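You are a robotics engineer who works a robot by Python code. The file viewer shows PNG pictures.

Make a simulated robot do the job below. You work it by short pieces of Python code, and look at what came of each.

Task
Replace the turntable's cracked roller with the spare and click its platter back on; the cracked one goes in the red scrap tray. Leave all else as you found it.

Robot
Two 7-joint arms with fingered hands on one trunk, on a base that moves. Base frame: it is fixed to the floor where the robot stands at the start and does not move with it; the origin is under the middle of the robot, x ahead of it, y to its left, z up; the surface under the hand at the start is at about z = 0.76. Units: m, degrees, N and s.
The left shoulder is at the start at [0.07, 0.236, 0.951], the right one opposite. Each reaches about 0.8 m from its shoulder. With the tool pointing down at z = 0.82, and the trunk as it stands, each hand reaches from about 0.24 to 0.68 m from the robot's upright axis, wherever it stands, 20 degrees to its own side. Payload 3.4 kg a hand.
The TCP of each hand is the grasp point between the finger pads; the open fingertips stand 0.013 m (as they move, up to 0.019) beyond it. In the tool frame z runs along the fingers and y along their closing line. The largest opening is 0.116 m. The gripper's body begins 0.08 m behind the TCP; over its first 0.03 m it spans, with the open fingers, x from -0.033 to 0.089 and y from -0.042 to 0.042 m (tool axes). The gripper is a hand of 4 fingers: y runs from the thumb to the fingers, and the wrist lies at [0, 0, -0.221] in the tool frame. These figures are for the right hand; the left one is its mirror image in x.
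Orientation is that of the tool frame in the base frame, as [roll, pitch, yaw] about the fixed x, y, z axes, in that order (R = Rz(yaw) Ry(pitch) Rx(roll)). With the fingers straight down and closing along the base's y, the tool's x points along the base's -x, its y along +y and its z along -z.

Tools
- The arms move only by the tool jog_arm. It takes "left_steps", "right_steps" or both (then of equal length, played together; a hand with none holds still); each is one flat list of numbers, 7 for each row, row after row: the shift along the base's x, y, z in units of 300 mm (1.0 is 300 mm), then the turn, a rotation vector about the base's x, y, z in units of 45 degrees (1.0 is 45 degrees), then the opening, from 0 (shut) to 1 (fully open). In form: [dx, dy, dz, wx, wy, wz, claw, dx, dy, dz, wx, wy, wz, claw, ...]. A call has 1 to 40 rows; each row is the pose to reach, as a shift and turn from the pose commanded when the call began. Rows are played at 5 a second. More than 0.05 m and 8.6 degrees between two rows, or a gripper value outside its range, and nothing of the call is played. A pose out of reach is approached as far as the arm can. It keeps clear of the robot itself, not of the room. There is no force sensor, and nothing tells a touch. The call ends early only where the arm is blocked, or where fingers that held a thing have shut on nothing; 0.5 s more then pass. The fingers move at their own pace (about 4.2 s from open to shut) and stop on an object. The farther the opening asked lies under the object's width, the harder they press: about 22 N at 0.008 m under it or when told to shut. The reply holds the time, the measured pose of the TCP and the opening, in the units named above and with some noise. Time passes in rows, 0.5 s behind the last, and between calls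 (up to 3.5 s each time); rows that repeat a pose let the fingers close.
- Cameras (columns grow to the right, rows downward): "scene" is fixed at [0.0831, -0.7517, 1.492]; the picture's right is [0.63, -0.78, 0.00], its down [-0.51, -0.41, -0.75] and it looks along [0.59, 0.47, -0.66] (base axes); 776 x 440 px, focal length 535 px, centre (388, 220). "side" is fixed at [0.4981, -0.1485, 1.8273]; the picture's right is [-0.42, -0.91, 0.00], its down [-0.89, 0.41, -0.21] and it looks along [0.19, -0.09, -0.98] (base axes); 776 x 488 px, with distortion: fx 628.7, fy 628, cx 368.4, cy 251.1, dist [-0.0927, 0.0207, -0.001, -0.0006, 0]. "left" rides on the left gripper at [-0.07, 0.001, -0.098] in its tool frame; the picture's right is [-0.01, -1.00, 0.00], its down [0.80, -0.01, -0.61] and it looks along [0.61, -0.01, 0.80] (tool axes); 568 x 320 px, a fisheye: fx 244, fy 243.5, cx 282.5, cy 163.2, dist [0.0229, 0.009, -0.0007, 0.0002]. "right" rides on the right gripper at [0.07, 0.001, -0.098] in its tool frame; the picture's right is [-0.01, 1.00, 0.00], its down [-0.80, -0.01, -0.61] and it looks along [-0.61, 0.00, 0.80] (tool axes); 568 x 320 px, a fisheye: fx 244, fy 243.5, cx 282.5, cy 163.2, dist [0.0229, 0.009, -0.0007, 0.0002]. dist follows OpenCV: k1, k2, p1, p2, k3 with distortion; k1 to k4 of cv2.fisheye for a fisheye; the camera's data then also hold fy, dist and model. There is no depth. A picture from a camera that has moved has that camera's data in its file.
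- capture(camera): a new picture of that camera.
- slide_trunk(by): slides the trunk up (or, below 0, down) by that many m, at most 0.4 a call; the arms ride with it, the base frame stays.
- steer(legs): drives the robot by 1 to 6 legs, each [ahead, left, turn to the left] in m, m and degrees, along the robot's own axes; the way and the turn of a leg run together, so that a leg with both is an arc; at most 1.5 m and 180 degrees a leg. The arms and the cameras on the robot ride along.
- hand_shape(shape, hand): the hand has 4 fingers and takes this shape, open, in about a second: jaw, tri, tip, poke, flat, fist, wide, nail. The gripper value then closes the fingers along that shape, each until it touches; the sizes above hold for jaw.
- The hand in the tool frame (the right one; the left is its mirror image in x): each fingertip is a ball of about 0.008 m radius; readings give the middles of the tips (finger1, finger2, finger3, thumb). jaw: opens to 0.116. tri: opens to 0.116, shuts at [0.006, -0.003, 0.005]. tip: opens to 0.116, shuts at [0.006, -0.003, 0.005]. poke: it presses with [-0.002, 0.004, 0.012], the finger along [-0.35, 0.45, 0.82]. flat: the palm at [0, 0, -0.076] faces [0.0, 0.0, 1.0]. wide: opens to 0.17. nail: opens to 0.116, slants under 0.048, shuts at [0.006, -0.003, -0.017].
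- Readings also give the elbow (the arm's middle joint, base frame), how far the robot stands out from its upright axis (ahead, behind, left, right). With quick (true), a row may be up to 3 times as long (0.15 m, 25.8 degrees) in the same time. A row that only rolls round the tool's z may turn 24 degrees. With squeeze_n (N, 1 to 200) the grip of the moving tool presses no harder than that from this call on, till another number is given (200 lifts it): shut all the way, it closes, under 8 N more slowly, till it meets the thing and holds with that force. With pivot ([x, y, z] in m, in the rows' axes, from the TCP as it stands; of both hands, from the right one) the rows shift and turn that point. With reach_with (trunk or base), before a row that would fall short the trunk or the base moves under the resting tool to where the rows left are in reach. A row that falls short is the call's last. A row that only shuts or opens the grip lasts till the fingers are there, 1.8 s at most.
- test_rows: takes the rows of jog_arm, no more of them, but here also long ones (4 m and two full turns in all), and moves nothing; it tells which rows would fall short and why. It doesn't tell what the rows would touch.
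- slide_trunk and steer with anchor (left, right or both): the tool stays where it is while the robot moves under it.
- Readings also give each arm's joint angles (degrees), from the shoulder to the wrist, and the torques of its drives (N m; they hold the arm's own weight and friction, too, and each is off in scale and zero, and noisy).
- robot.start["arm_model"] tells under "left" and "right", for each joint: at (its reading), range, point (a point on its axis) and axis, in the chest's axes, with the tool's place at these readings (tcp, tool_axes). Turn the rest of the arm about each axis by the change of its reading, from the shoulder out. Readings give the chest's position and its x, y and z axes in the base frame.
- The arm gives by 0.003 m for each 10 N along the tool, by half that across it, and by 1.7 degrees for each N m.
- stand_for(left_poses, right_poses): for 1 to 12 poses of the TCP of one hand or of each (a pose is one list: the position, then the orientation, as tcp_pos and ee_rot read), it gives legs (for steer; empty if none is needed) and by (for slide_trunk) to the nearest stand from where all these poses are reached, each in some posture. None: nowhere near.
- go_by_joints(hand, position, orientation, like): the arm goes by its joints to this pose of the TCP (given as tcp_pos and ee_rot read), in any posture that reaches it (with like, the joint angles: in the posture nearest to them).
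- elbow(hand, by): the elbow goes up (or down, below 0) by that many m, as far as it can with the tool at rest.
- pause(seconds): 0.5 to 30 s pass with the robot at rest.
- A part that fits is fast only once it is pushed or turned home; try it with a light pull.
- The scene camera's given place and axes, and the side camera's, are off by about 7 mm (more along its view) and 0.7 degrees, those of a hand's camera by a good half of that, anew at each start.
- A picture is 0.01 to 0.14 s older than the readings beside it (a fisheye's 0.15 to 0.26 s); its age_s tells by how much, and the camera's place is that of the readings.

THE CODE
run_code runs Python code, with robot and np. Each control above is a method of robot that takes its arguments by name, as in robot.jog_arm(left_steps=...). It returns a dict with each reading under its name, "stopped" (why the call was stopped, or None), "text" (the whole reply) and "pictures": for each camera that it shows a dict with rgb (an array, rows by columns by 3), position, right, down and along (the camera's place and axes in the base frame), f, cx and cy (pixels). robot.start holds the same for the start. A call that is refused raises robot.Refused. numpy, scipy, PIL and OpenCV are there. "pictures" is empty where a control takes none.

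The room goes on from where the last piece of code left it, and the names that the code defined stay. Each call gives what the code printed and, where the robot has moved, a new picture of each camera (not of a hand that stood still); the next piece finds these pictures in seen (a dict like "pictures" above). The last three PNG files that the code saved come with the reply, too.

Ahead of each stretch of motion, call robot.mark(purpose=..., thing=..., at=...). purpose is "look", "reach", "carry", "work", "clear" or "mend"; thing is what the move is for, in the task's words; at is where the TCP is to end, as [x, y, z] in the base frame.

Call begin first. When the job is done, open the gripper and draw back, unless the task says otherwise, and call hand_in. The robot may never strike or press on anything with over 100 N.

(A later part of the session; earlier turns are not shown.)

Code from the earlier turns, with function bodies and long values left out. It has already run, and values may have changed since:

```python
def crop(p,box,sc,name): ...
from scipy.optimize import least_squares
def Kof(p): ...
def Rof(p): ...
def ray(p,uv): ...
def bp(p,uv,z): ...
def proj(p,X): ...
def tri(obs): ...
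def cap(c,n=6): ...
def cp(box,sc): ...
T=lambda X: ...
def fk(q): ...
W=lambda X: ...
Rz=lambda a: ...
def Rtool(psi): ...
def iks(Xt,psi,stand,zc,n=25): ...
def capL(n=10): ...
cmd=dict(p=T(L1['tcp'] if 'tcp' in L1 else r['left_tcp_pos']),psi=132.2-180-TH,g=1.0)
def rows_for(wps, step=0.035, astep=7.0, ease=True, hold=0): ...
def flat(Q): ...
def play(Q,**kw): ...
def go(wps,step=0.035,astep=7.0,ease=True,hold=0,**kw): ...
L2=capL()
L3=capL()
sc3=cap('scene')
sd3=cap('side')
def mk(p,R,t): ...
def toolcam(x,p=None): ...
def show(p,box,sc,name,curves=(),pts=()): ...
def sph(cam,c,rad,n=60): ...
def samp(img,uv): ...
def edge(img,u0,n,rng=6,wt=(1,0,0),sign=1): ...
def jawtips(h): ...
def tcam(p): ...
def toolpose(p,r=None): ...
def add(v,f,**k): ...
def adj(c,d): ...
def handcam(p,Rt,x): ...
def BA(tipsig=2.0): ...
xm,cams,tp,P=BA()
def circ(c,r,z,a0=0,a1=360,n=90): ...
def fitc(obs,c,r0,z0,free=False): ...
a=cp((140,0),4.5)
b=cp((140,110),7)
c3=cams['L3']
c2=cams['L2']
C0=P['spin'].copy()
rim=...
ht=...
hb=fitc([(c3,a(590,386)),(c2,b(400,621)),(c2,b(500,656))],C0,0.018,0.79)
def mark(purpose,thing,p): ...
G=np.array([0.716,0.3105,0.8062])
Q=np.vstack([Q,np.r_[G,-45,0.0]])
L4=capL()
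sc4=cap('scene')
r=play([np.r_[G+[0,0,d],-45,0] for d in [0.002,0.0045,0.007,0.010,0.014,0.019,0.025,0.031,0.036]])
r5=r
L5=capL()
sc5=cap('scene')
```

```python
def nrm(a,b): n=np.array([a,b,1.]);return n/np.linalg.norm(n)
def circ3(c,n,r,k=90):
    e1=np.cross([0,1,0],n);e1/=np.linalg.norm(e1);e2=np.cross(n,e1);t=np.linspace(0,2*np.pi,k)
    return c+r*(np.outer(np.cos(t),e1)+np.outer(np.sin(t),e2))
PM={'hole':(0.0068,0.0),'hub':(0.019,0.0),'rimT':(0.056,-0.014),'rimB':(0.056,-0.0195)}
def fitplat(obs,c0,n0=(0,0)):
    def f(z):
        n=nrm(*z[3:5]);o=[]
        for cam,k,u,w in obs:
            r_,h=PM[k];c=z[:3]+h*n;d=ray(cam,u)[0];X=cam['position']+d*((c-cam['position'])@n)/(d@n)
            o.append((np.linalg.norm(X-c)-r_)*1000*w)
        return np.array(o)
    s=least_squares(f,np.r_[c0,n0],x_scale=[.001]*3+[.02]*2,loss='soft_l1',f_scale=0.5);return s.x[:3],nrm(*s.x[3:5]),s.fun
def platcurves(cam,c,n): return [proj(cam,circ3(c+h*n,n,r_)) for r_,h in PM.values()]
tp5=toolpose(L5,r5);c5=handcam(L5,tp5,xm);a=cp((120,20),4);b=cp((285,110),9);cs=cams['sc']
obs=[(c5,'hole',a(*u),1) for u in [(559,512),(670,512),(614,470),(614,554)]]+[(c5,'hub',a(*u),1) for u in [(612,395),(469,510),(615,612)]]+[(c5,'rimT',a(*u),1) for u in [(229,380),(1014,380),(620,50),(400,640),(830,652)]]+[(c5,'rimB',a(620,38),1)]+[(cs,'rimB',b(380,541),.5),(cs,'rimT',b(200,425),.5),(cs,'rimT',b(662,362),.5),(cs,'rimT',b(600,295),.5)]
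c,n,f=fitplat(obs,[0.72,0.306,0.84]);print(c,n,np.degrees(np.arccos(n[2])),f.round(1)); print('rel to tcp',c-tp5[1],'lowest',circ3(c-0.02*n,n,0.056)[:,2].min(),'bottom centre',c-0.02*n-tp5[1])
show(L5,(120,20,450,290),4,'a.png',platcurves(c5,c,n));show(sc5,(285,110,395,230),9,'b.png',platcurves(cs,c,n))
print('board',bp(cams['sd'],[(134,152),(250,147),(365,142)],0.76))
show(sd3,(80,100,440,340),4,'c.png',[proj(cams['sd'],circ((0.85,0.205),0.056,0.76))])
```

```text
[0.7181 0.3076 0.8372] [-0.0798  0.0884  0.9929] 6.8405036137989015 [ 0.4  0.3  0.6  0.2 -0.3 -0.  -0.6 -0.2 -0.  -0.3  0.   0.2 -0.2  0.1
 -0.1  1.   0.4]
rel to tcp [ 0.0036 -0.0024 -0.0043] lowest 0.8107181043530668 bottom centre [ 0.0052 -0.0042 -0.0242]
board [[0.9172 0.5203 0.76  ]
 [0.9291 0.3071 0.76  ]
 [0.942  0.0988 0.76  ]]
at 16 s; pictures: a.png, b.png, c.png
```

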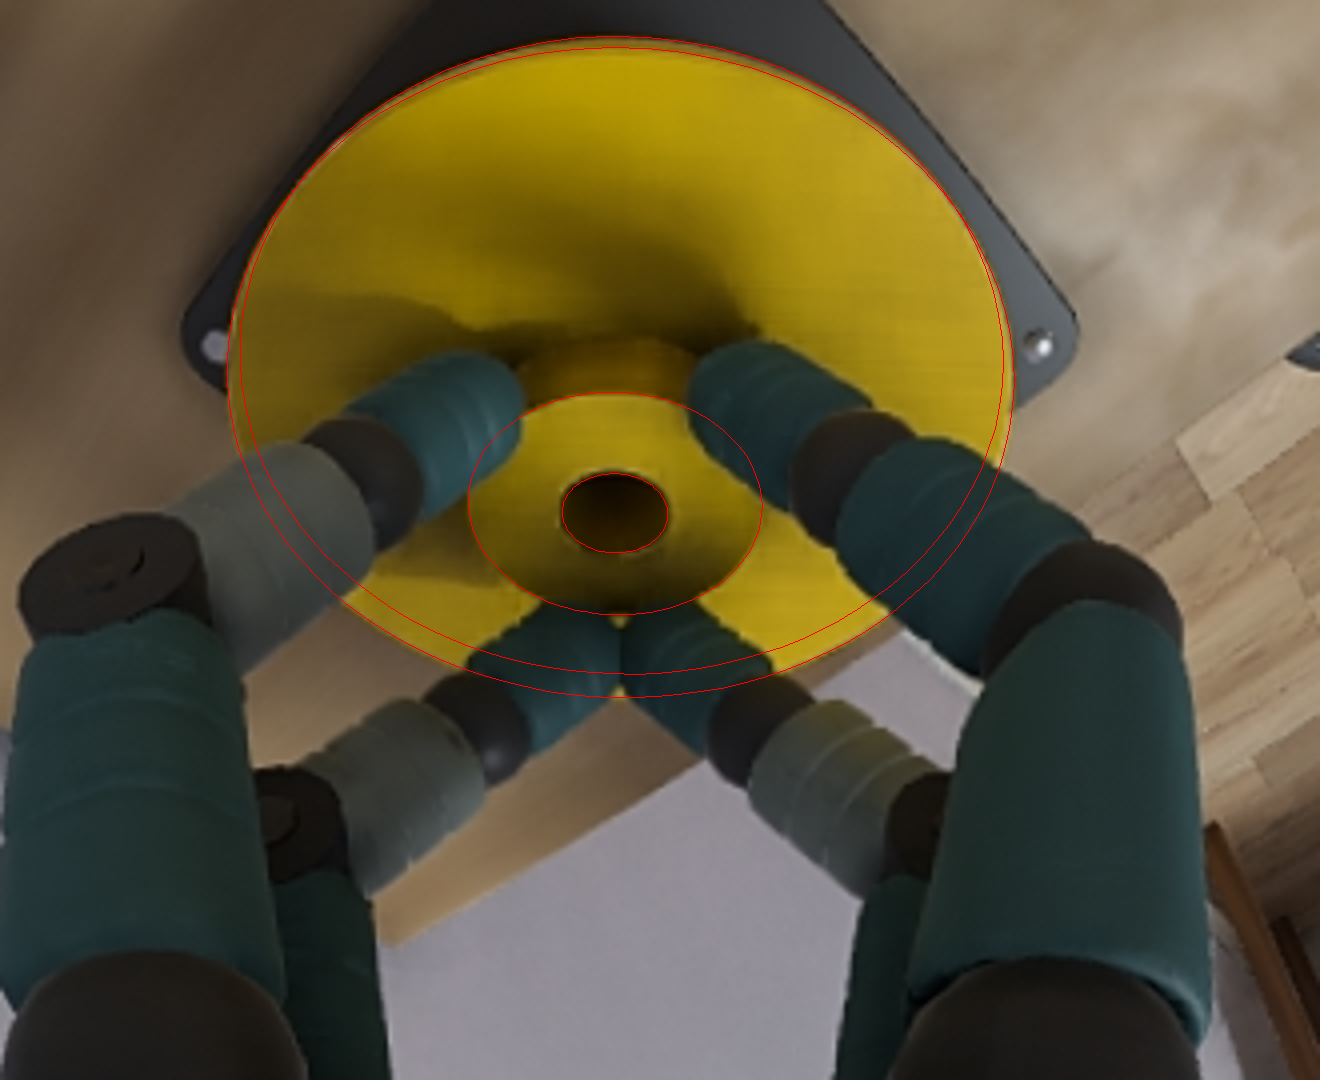

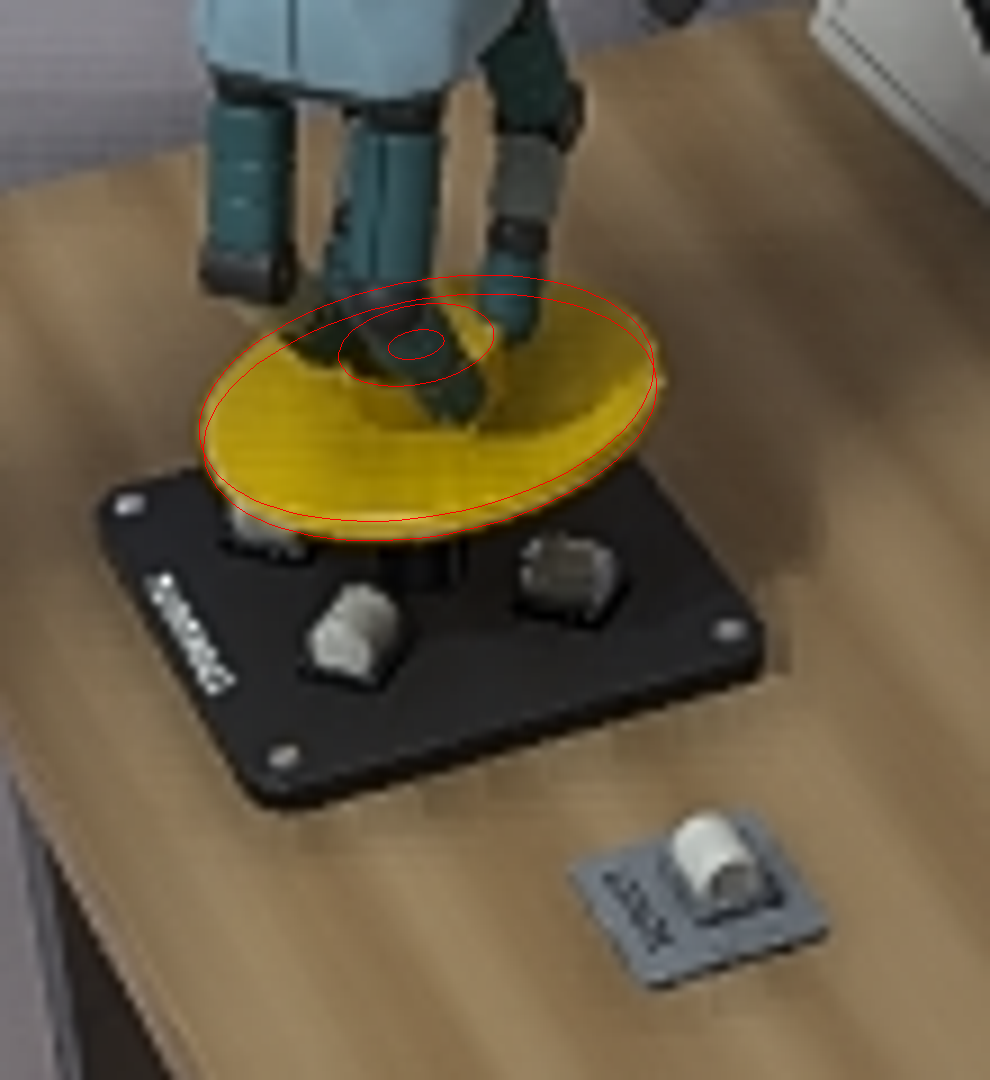

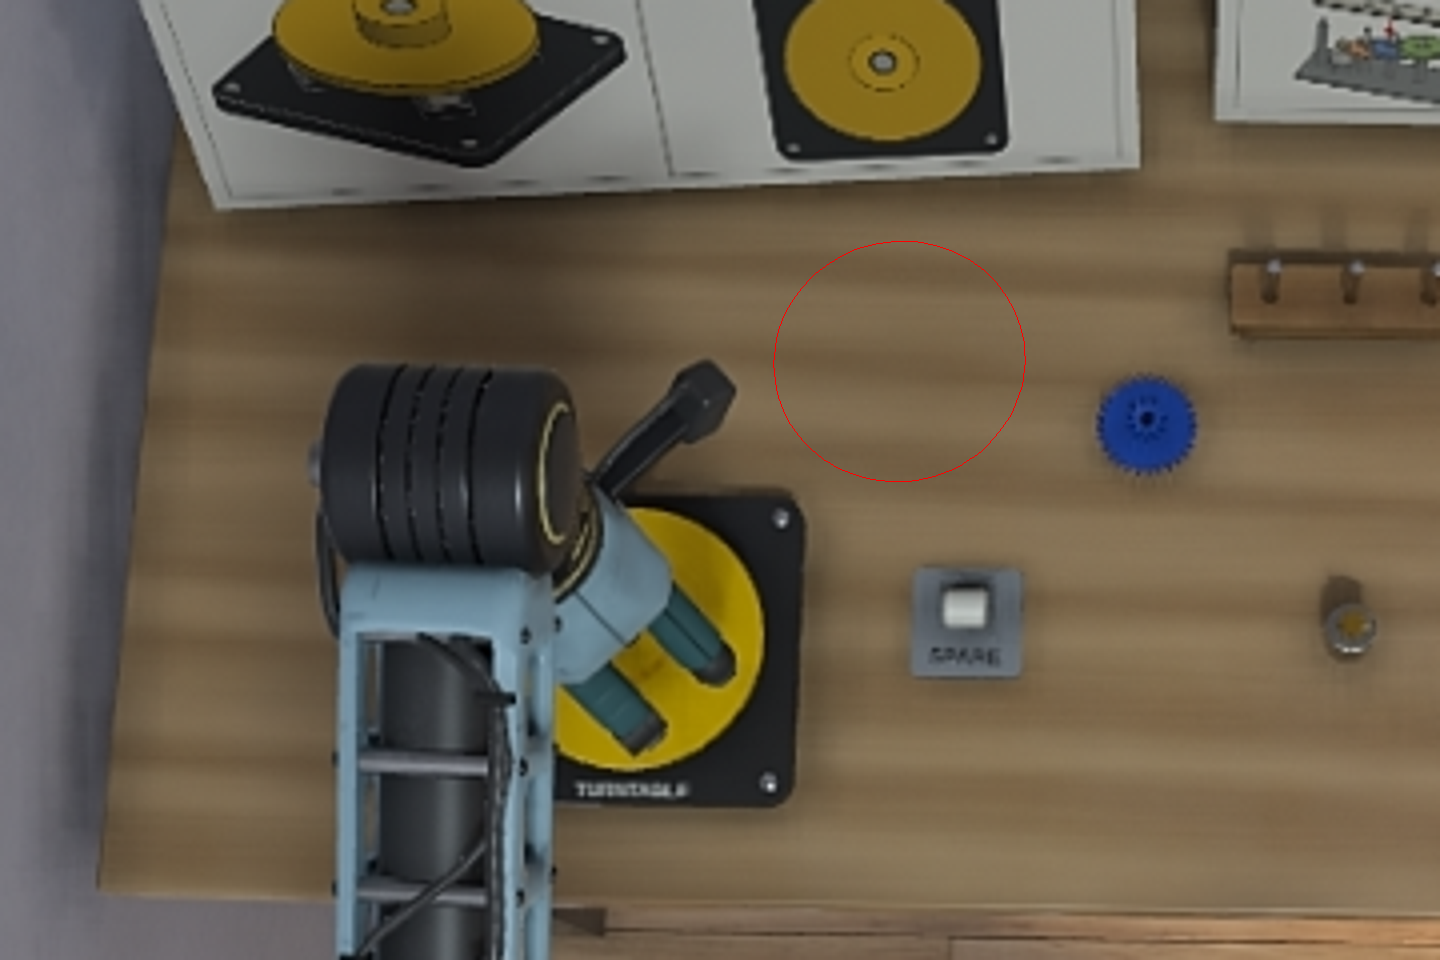

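```python
PK=np.array([0.845,0.204,0.7835])
mark('carry','platter',PK)
Q1=rows_for([((0.728,0.301,0.853),-45,0),((0.785,0.254,0.853),-45,0),((0.836,0.211,0.825),-45,0),((0.845,0.204,0.797),-45,0)],step=0.024)
Q=np.vstack([Q1]+[np.r_[PK[:2],z,-45,0] for z in [0.791,0.787,0.7835]])
r=play(Q); r6=r
L6=capL();sc6=cap('scene');sd6=cap('side')
print(toolpose(L6,r)[1])
crop(L6,(120,20,450,290),4,'a.png');crop(sc6,(285,110,445,230),8,'b.png');crop(sd6,(180,140,400,320),6,'c.png')
```

```text
rows 14 stopped None | cmd [0.845  0.204  0.7835] -45.0 | is [0.8441 0.2024 0.7887] [179.9, -0.8, 108.9] w 0.0188
  q [62.5, 85.1, -49.2, 79.0, 84.7, -103.3, 59.3] tq [3.67, 4.12, 2.11, -0.13, -0.03, -0.7, 0.03] elbow [0.5498 0.2461 0.9434] chest z 0.952
  tips [[-0.0187, 0.0188, 0.0035], [0.0194, 0.0079, 0.0007], [0.019, -0.0066, 0.001], [-0.02, -0.0158, 0.0045]]
[0.8449 0.202  0.7886]
at 19 s; pictures: scene, left, side, a.png, b.png, c.png
```

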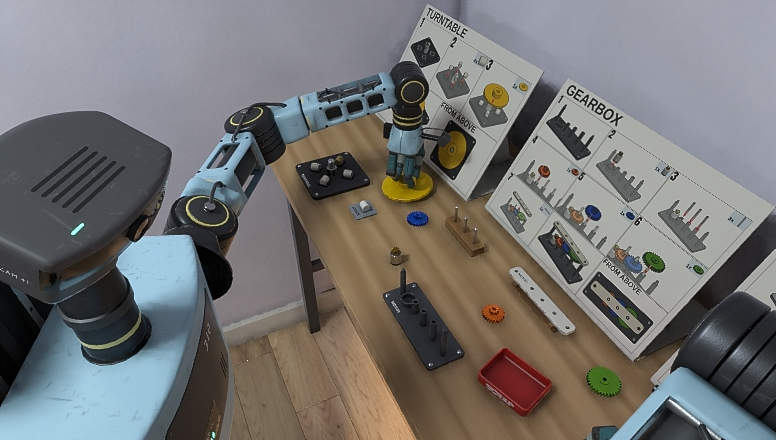

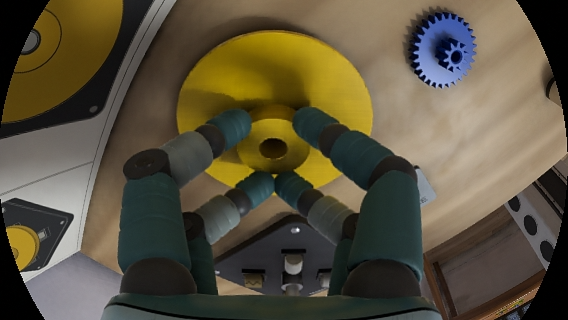

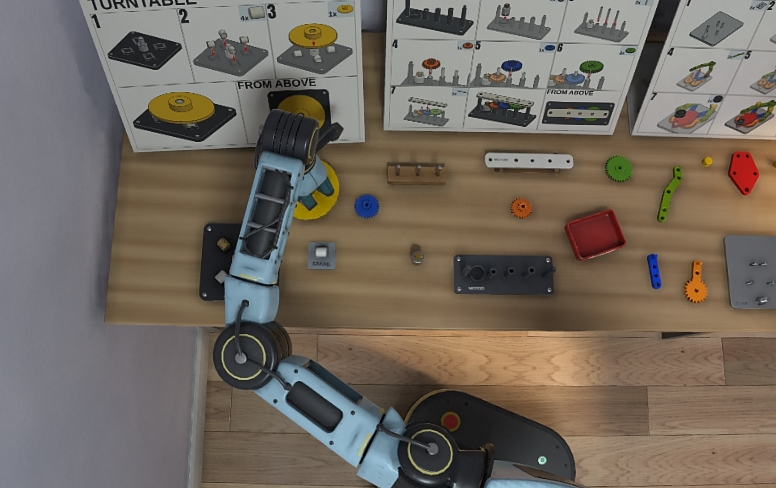

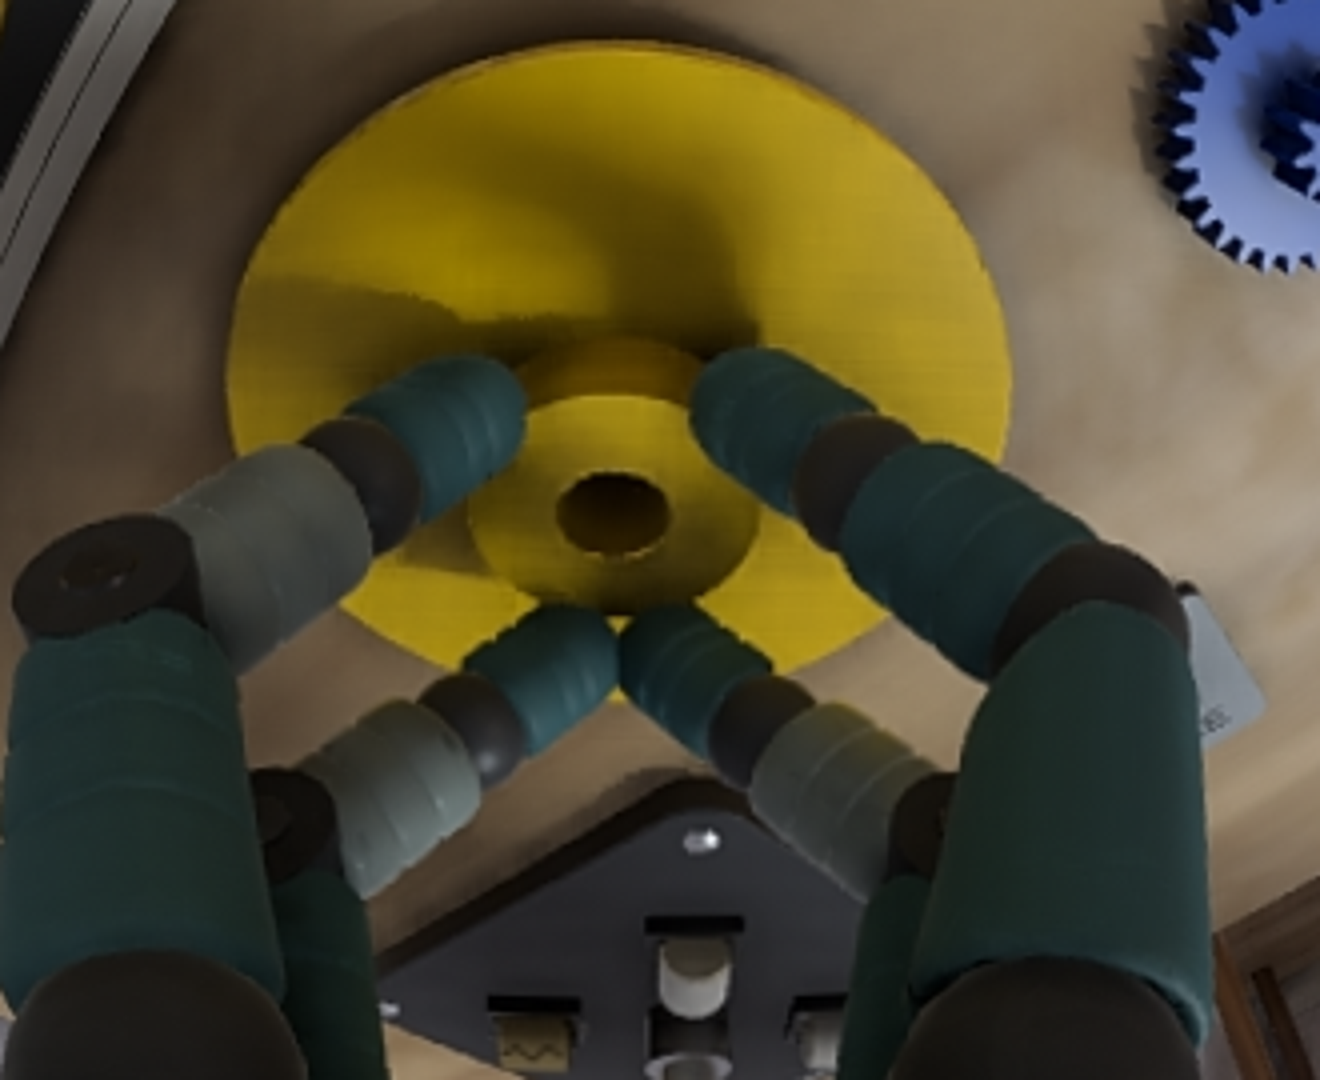

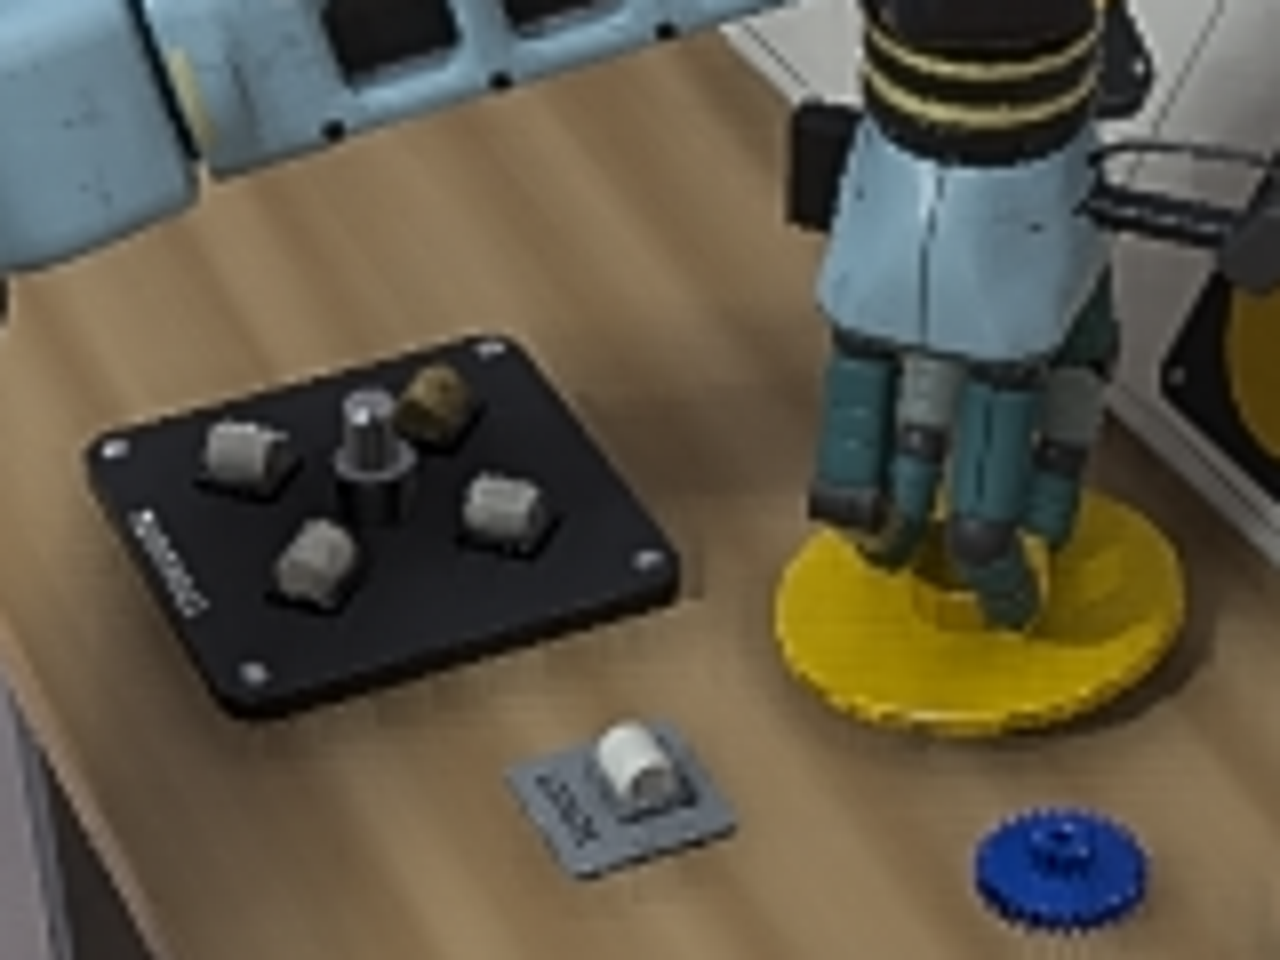

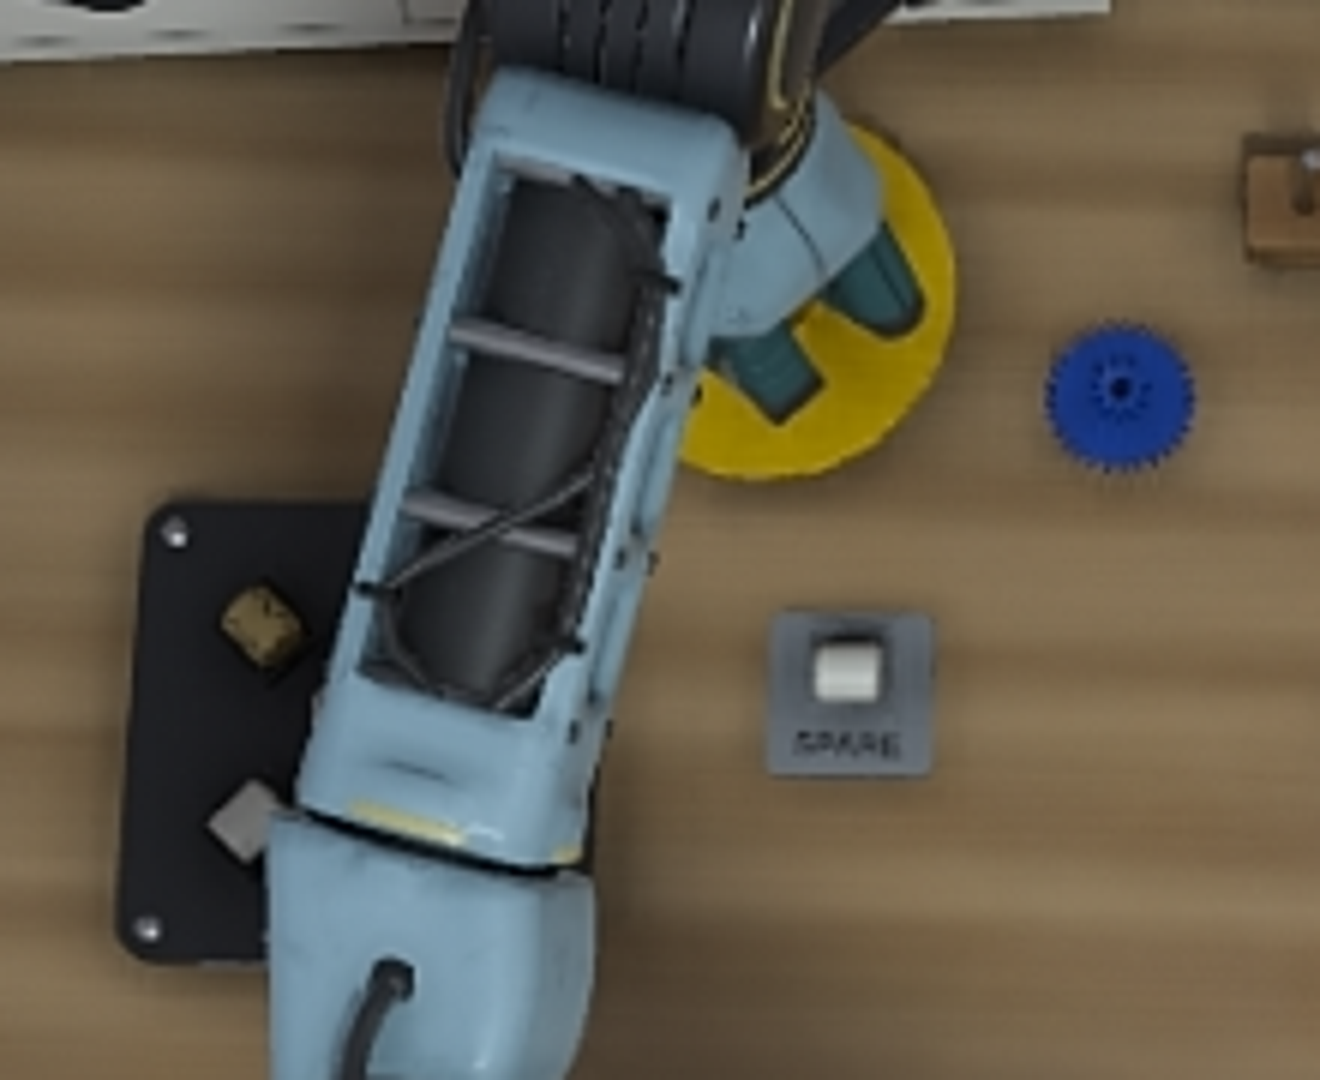

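```python
mark('clear','platter',(0.83,0.222,0.84))
Q0=[np.r_[PK,-45,0.33]]
cmd['g']=0.33
Q=np.vstack([Q0,rows_for([((0.845,0.204,0.805),-45,0.42),((0.83,0.222,0.84),-55,0.55)],step=0.018)])
r=play(Q)
mark('reach','cracked roller',(0.743,0.337,0.783))
r=robot.hand_shape(shape='tip',hand='left');print(r['left_fingertips'],r['left_grip_width'],T(r['left_tcp_pos']));cmd['g']=1.0;r7=r
L7=capL();sc7=cap('scene');sd7=cap('side')
crop(L7,(0,0,568,320),2.5,'a.png');crop(sc7,(285,110,445,230),8,'b.png')
```

```text
rows 6 stopped None | cmd [0.83  0.222 0.84 ] -55.0 | is [0.8296 0.2222 0.8405] [-179.6, 0.1, 99.1] w 0.0628
  q [67.2, 86.6, -44.9, 78.1, 84.0, -111.6, 46.7] tq [7.22, 3.69, 5.8, 0.98, -0.05, -0.24, -0.06] elbow [0.5431 0.252  0.9578] chest z 0.9513
  tips [[-0.0194, 0.0398, 0.0046], [0.0191, 0.0403, 0.0042], [0.0189, -0.039, 0.004], [-0.0182, -0.0397, 0.0043]]
[[-0.0188, 0.0649, 0.0043], [0.0191, 0.0662, 0.0048], [0.0184, -0.0654, 0.005], [-0.0178, -0.0658, 0.0061]] 0.1161 [0.8296 0.2222 0.8405]
at 22 s; pictures: scene, left, side, a.png, b.png
```

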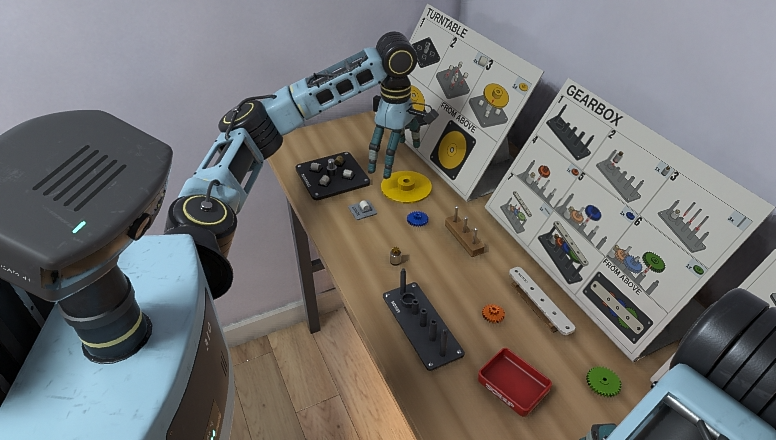

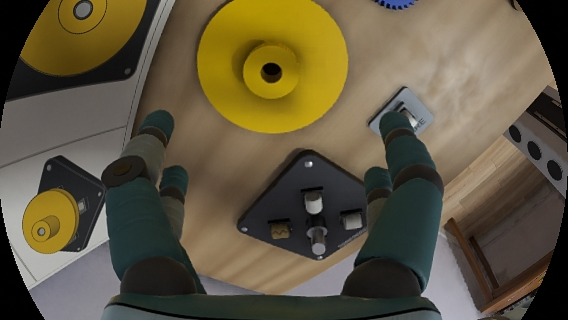

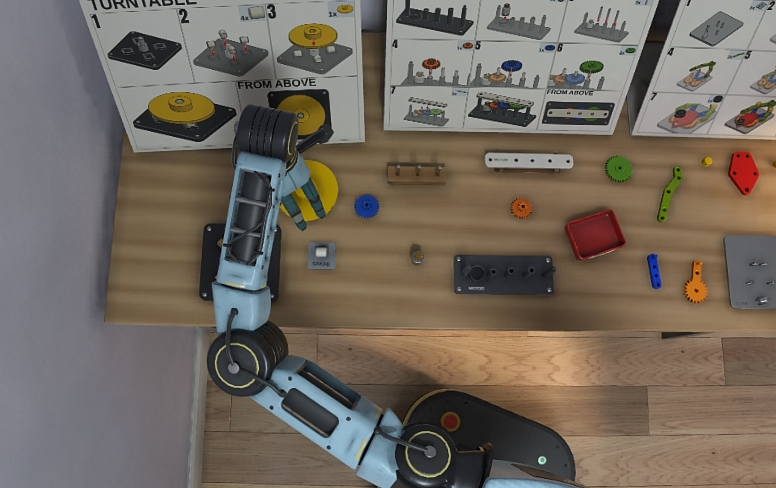

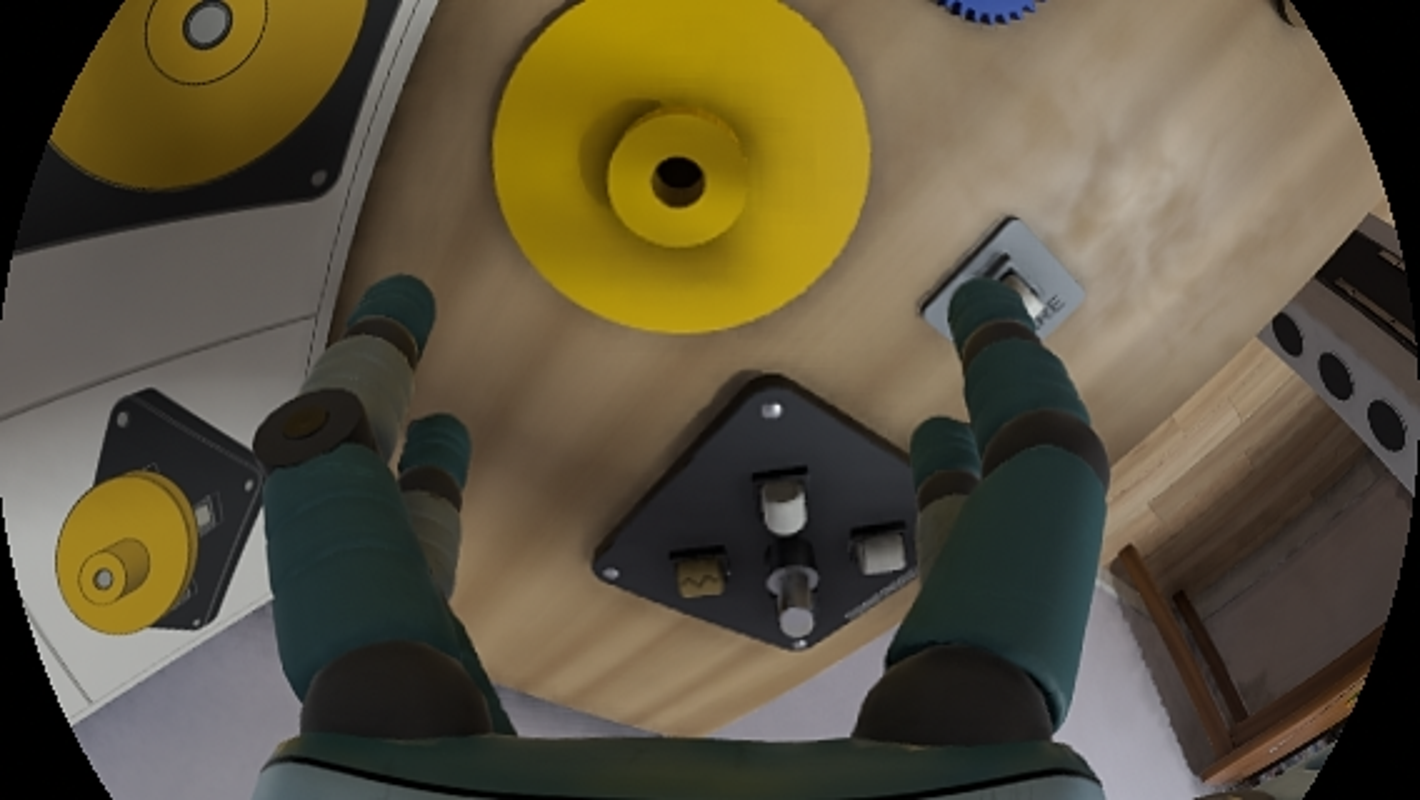

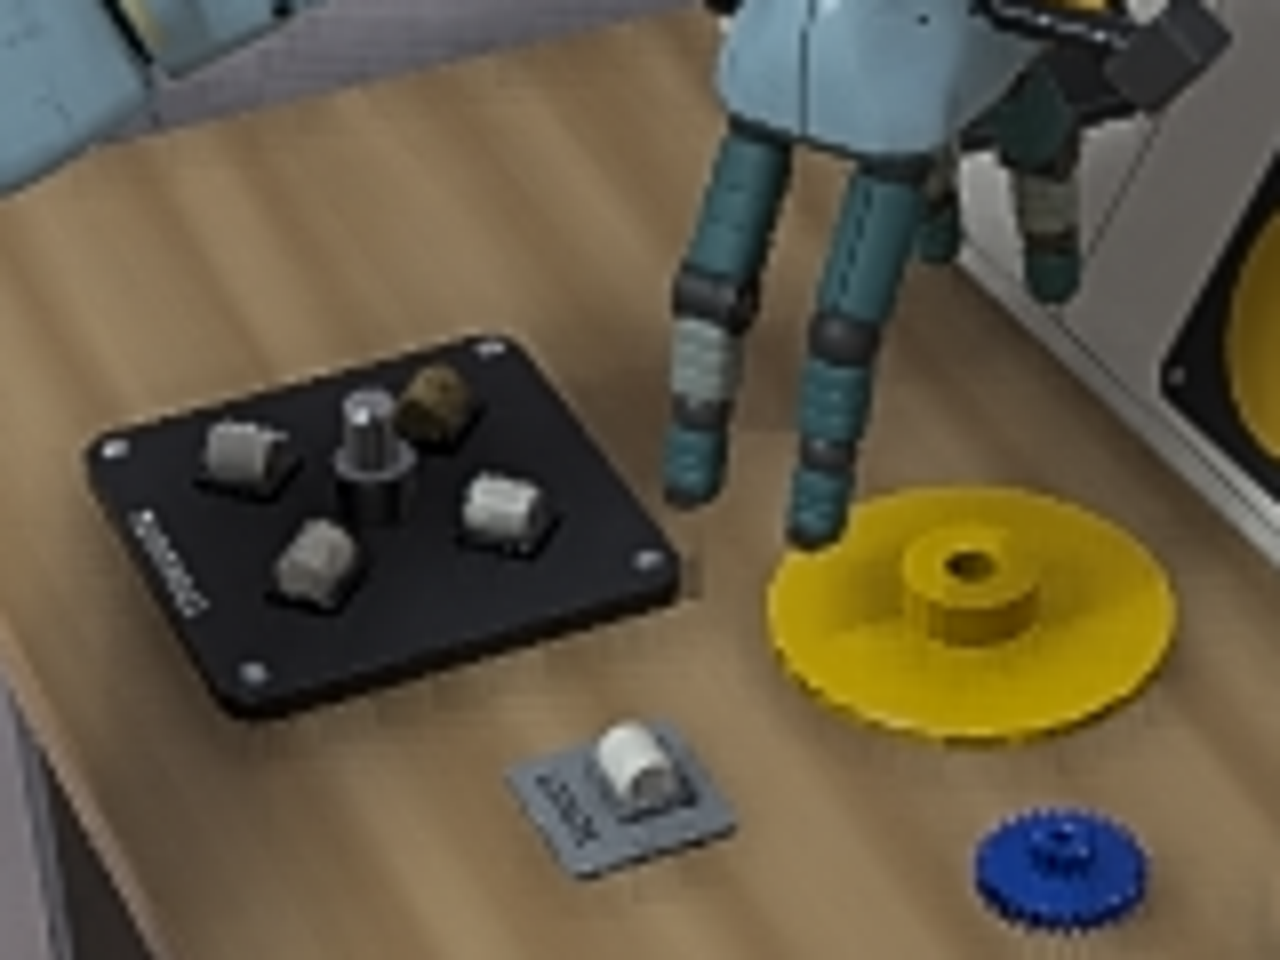

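```python
c7=handcam(L7,toolpose(L7,r7),xm)
RC,e=tri([(c7,cp((0,0),2.5)(700,577)),(cams['sd'],cp((180,140),6)(261,627)),(cams['sc'],cp((285,110),8)(433,404))]);print(RC,e,RC-C0)
dg=np.array([1,1,0])/np.sqrt(2)
H=np.r_[(RC+0.019*dg)[:2],0.822]
mark('reach','cracked roller',np.r_[H[:2],0.783])
r=go([((0.785,0.305,0.843),-108,0.4),(H,-135,0.27)]); r8=r
L8=capL();sc8=cap('scene');sd8=cap('side')
crop(L8,(130,0,430,230),4.6,'a.png');crop(sc8,(285,110,395,230),9,'b.png');crop(L7,(225,135,385,275),8,'c.png')
```

```text
[0.7445 0.3393 0.7769] [array([-0.4,  0.2]), array([ 0.3, -0.1]), array([-0.2,  0.1])] [ 0.0286  0.0288 -0.0281]
rows 15 stopped None | cmd [0.7579 0.3528 0.822 ] -135.0 | is [0.7571 0.3541 0.8232] [-180.0, -0.1, 19.1] w 0.0301
  q [67.9, 106.3, -58.8, 74.2, 93.1, -101.0, -53.2] tq [2.39, 4.16, 5.61, -0.08, 0.07, -0.29, -0.05] elbow [0.4648 0.2809 0.9832] chest z 0.9512
  tips [[-0.0192, 0.0238, 0.0057], [0.0196, 0.0233, 0.0055], [0.0188, -0.0232, 0.0048], [-0.0178, -0.0237, 0.0045]]
at 26 s; pictures: scene, left, side, a.png, b.png, c.png
```

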